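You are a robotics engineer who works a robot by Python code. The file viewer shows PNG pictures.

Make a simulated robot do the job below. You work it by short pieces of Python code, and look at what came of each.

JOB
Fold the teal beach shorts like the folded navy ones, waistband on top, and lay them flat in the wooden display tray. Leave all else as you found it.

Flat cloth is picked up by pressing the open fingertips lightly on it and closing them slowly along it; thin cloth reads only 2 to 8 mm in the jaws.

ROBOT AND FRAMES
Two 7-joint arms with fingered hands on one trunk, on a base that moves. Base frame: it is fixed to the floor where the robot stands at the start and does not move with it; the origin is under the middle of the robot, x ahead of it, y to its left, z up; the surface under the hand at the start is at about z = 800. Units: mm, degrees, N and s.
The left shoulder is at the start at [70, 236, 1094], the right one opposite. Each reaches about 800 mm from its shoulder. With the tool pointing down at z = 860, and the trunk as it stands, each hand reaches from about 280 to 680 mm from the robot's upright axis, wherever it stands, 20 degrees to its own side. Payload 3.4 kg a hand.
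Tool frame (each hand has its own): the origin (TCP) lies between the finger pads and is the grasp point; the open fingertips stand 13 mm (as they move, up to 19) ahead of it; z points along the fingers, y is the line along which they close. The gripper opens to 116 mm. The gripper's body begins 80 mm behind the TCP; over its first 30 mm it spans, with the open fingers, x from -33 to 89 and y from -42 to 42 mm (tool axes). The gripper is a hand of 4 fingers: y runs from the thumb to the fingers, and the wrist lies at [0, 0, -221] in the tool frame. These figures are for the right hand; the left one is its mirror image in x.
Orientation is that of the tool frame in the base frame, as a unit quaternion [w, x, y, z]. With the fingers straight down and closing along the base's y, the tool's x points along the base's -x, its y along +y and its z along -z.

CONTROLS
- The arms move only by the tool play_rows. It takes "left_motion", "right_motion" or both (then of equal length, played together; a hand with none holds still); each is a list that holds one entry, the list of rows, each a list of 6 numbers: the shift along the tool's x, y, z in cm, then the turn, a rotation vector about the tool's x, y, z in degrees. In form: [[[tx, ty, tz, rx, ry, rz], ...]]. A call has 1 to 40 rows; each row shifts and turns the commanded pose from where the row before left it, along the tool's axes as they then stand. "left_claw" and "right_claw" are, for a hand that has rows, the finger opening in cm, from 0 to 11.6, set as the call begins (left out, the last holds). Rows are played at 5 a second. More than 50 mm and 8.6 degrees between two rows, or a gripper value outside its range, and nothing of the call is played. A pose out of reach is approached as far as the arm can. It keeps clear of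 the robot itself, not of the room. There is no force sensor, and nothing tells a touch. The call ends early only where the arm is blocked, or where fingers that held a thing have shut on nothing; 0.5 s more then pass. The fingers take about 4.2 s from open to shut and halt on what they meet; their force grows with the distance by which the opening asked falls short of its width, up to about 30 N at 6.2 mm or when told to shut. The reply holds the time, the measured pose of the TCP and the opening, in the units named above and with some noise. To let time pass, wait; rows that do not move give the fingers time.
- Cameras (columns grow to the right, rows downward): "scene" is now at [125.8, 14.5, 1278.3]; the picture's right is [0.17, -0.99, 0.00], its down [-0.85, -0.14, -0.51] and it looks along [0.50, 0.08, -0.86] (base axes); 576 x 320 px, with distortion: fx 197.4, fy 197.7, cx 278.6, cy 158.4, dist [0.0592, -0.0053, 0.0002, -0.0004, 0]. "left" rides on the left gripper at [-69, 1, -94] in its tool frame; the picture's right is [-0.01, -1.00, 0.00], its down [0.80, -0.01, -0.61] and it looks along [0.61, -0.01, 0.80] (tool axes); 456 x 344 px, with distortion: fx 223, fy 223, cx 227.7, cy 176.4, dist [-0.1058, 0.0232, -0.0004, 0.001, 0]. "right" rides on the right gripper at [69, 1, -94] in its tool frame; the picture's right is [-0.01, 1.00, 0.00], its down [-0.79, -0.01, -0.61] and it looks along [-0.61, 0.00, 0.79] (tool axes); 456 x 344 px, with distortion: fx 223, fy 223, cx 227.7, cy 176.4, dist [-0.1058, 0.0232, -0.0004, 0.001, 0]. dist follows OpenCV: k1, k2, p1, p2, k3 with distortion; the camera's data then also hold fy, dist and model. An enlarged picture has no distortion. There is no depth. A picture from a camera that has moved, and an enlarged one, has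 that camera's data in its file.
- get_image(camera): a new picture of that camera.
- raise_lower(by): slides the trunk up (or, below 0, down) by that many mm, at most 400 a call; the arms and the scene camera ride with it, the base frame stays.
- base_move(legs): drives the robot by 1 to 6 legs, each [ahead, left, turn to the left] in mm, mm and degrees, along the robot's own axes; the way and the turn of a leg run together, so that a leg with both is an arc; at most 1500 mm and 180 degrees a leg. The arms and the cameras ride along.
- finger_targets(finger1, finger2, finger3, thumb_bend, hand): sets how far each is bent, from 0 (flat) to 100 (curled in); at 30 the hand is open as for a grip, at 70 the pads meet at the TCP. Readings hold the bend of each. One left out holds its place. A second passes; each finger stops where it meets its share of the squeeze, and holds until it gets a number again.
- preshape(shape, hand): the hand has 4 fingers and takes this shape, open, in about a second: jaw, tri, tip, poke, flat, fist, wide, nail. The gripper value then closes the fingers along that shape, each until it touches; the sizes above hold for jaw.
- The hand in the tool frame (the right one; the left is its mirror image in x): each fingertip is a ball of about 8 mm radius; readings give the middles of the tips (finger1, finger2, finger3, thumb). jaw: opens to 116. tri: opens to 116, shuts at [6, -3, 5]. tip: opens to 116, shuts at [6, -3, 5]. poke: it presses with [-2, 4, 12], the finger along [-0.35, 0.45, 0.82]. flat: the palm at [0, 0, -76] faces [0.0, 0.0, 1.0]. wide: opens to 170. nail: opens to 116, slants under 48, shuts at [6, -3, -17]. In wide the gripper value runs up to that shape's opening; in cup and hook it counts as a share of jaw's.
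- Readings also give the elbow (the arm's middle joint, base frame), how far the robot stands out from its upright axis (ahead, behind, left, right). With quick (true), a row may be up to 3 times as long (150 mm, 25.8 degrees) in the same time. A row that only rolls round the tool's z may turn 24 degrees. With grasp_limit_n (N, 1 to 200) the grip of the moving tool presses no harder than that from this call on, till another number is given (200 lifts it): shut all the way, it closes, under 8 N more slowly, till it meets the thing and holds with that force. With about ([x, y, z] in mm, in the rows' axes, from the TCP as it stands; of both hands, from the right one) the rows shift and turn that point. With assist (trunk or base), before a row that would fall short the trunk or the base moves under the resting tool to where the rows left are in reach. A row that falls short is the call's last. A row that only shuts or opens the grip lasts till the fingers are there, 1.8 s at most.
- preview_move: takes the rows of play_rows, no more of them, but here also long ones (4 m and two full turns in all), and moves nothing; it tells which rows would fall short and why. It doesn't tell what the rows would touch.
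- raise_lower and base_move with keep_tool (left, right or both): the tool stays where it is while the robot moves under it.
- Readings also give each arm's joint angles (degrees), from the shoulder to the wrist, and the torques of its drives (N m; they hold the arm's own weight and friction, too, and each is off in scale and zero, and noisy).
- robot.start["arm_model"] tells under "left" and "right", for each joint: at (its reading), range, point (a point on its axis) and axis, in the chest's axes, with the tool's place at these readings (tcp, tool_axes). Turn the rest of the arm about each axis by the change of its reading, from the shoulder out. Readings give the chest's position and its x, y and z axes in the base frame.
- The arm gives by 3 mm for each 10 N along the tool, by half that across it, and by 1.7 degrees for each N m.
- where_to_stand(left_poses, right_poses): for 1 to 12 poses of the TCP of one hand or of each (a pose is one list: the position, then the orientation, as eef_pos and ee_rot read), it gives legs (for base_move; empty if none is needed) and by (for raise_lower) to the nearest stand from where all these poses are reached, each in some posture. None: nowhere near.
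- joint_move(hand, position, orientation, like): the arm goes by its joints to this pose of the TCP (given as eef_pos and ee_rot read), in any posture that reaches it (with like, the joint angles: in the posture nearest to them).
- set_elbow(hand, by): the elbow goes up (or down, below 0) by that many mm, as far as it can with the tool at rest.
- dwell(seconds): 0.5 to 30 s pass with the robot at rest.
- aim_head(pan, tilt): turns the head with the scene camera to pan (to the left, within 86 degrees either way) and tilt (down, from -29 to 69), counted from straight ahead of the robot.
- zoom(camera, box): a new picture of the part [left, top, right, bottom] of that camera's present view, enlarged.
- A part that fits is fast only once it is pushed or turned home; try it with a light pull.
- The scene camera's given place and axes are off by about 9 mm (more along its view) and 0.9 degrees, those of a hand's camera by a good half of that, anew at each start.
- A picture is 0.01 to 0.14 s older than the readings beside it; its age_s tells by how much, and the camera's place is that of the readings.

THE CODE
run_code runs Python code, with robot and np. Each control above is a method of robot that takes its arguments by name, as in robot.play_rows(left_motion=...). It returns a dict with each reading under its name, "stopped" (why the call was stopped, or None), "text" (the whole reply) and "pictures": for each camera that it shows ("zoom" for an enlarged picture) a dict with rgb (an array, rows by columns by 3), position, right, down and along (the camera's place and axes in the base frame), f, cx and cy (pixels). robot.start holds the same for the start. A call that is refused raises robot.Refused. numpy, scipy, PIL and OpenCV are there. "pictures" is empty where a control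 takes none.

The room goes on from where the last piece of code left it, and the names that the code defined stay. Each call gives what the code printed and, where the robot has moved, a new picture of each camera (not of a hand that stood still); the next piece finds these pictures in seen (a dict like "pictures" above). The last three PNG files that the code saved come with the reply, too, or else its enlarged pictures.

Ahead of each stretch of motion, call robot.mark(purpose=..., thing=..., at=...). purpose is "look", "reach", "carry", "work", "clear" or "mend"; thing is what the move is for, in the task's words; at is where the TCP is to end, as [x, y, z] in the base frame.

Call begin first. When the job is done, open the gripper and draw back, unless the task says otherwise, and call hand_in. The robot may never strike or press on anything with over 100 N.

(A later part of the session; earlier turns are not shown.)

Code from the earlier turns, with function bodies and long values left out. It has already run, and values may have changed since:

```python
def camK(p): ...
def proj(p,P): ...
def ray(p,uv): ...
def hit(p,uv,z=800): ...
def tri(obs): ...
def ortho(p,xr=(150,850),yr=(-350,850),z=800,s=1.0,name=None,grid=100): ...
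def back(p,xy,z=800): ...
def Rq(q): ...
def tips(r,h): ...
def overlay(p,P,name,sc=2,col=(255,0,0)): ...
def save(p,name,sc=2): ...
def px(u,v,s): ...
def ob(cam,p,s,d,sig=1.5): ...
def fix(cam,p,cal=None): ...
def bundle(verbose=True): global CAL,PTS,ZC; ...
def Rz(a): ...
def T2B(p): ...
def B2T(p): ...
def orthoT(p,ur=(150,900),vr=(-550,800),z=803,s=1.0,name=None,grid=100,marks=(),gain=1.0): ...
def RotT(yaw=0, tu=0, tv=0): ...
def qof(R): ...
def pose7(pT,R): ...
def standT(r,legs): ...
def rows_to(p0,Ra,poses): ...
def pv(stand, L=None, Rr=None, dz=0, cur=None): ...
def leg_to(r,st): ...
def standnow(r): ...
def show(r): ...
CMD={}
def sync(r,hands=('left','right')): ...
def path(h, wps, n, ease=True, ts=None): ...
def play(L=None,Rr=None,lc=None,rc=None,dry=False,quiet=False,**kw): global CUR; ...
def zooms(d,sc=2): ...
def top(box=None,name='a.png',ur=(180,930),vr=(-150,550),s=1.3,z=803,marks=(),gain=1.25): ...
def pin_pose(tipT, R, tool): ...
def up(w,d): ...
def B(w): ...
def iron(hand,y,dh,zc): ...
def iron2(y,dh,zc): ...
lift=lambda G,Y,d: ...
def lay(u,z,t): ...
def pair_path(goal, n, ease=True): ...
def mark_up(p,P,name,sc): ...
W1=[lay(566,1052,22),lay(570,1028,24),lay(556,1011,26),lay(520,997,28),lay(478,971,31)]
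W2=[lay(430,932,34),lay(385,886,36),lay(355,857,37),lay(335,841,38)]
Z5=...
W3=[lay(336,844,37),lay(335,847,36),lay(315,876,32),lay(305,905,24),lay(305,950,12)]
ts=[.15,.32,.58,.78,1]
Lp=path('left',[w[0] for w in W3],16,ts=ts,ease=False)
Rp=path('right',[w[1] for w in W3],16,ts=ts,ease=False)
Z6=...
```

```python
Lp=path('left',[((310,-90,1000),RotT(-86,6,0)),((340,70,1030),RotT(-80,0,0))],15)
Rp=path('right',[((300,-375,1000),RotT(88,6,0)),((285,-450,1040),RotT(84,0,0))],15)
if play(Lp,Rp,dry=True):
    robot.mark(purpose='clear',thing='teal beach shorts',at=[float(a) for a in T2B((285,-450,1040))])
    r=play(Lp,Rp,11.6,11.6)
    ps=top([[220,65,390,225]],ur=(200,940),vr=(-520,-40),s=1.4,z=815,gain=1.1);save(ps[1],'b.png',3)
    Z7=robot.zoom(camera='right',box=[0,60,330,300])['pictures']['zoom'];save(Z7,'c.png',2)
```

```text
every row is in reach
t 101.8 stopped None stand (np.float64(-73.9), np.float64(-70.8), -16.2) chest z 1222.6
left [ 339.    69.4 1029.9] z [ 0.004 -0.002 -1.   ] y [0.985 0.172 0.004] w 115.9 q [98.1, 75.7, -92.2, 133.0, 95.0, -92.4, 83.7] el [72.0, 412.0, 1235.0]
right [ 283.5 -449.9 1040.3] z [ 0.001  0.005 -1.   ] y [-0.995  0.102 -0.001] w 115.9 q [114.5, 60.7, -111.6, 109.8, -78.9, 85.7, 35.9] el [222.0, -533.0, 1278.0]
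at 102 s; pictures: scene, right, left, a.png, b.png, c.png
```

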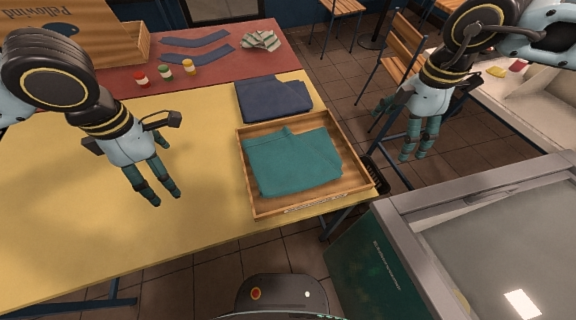

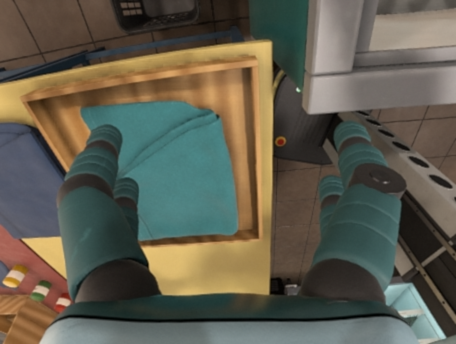

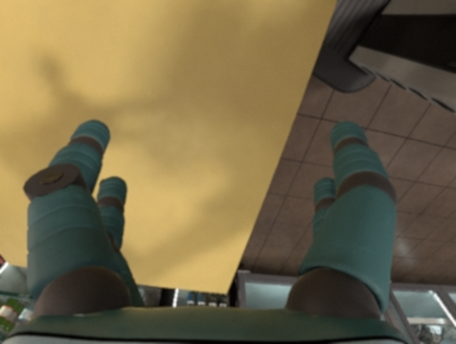

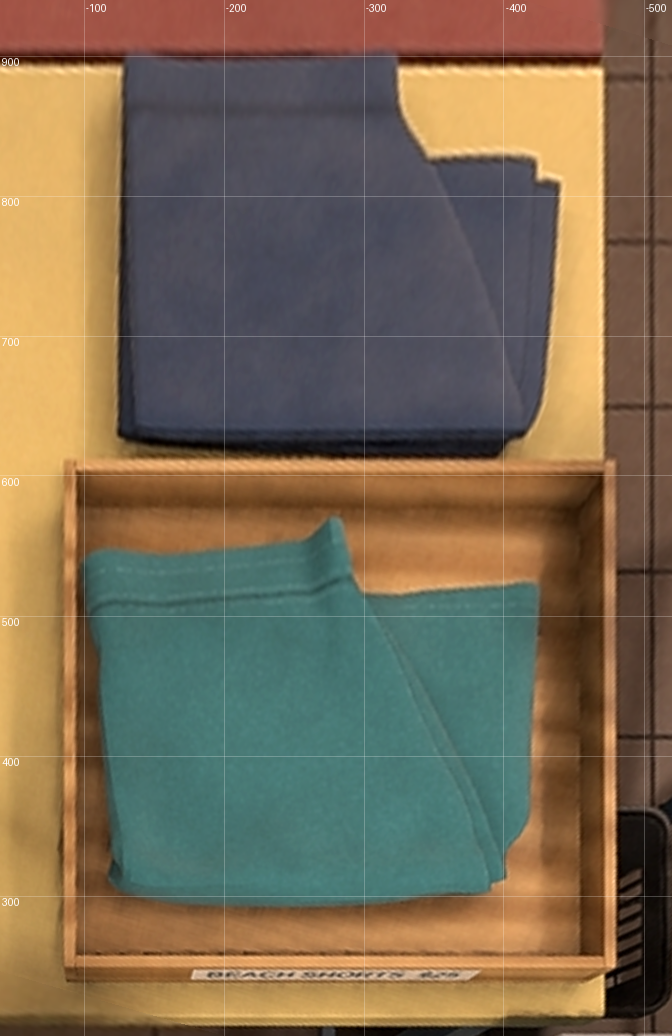

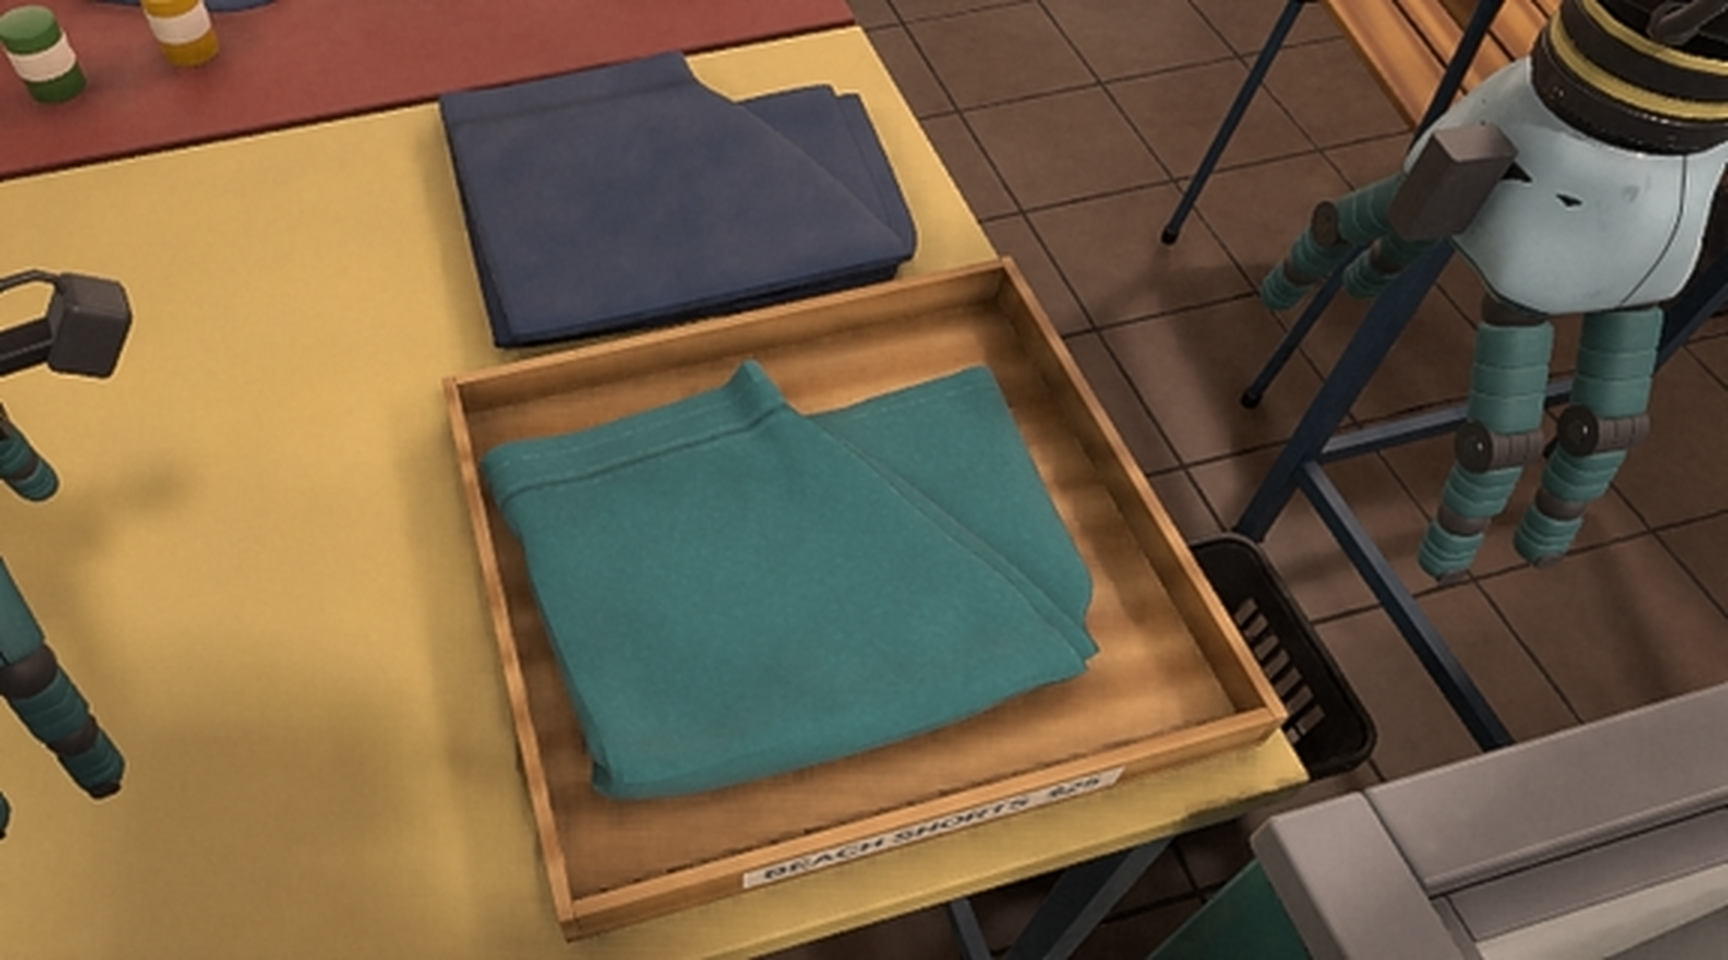

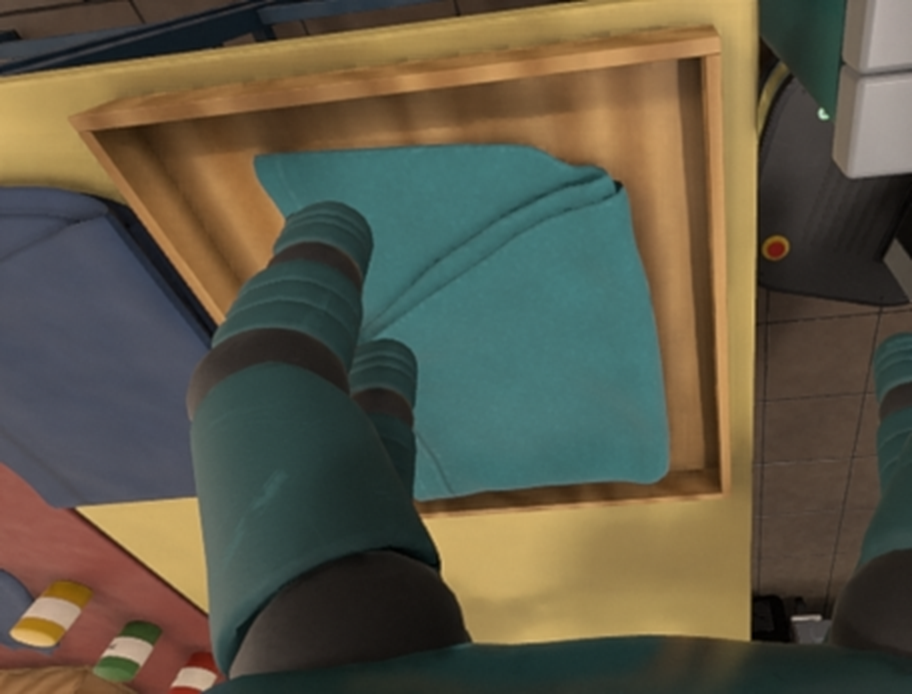

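```python
a=ps[1];b=fix('right',Z6[1]);c=fix('left',Z6[2]);d=fix('right',Z7)
for nm,o in [('crimp',[(a,px(750,361,3)),(b,px(69,398,2))]),('hem outer',[(a,px(989,368,3)),(b,px(8,47,2)),(d,px(256,156,2))]),
             ('fold right top',[(a,px(1086,661,3)),(b,px(538,175,2)),(d,px(622,187,2))]),
             ('waist fold corner',[(a,px(487,455,3)),(c,px(62,368,2))]),('waist seam at fold',[(a,px(499,505,3)),(c,px(118,374,2))]),
             ('fold left corner',[(a,px(600,770,3)),(c,px(480,388,2)),(b,px(490,640,2))])]:
    P,e=tri(o);print(nm,B2T(P).round(0),np.round(e,1))
p=robot.zoom(camera='scene',box=[230,120,320,205])['pictures']['zoom'];save(p,'a.png',3)
```

```text
crimp [ 555. -275.  831.] [0.4 0.4]
hem outer [ 524. -428.  807.] [2.1 0.3 1.8]
fold right top [ 304. -388.  822.] [1.8 1.1 1.3]
waist fold corner [ 536. -104.  824.] [1.7 1.7]
waist seam at fold [ 499. -104.  825.] [3.2 3.2]
fold left corner [ 309. -123.  837.] [2.1 3.3 1.2]
at 102 s; pictures: a.png
```

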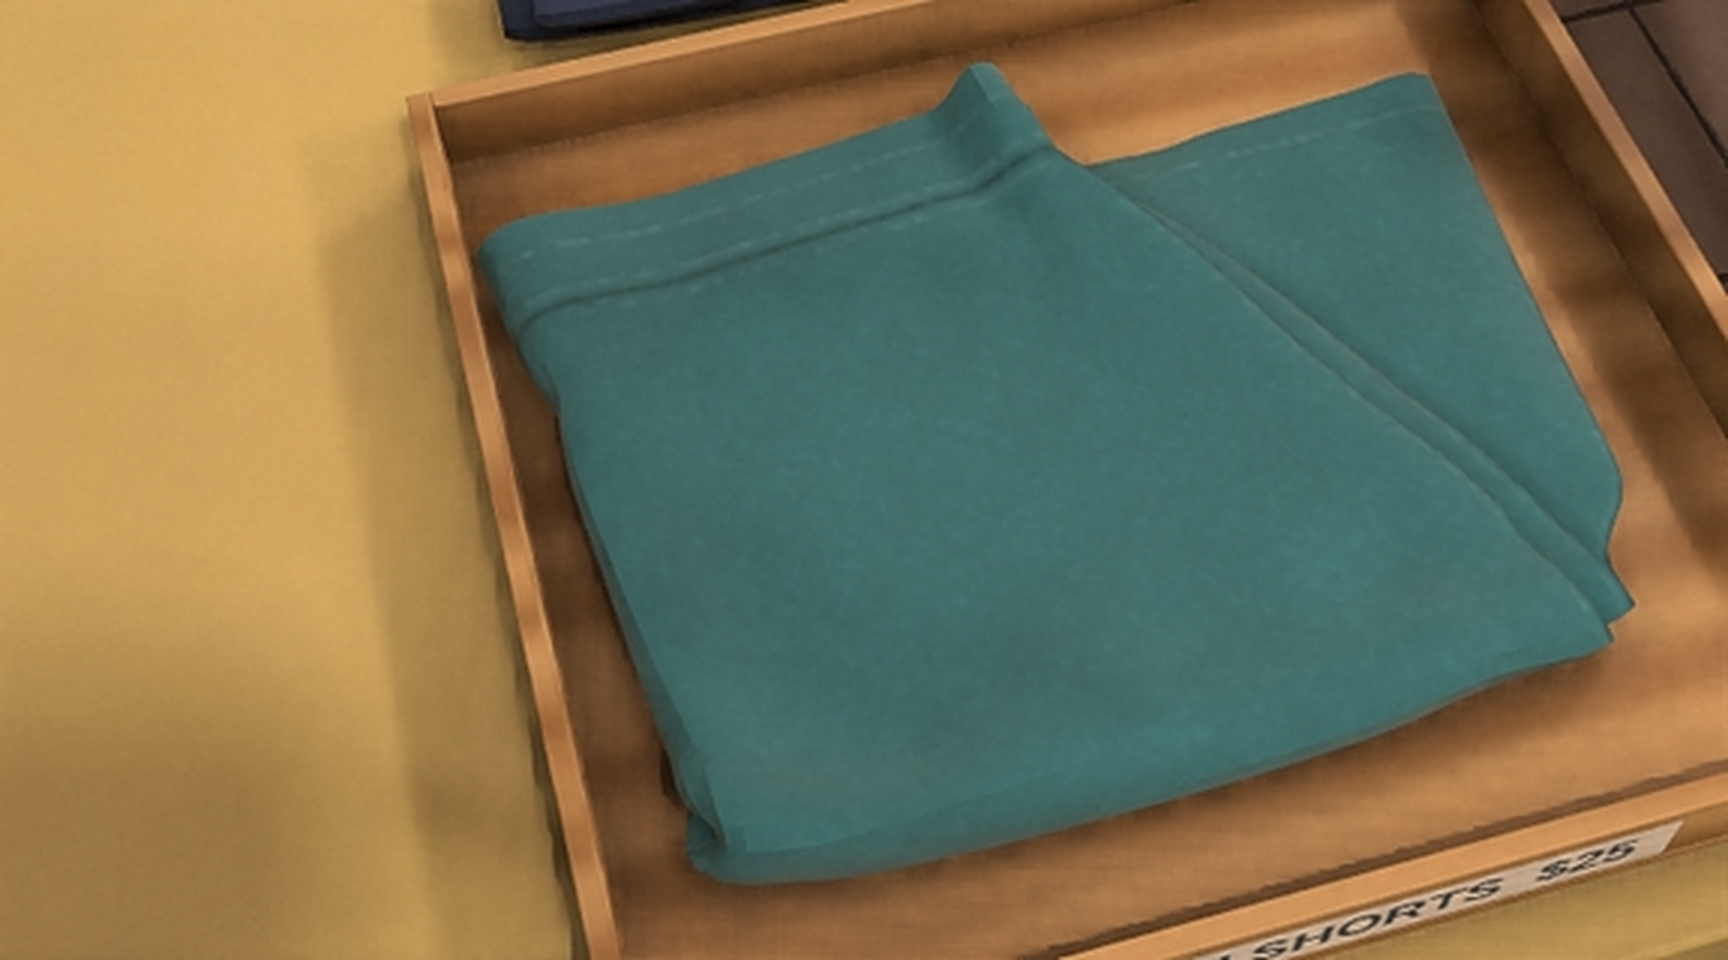

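Request:
hand_in()

```text
Handed in.
```

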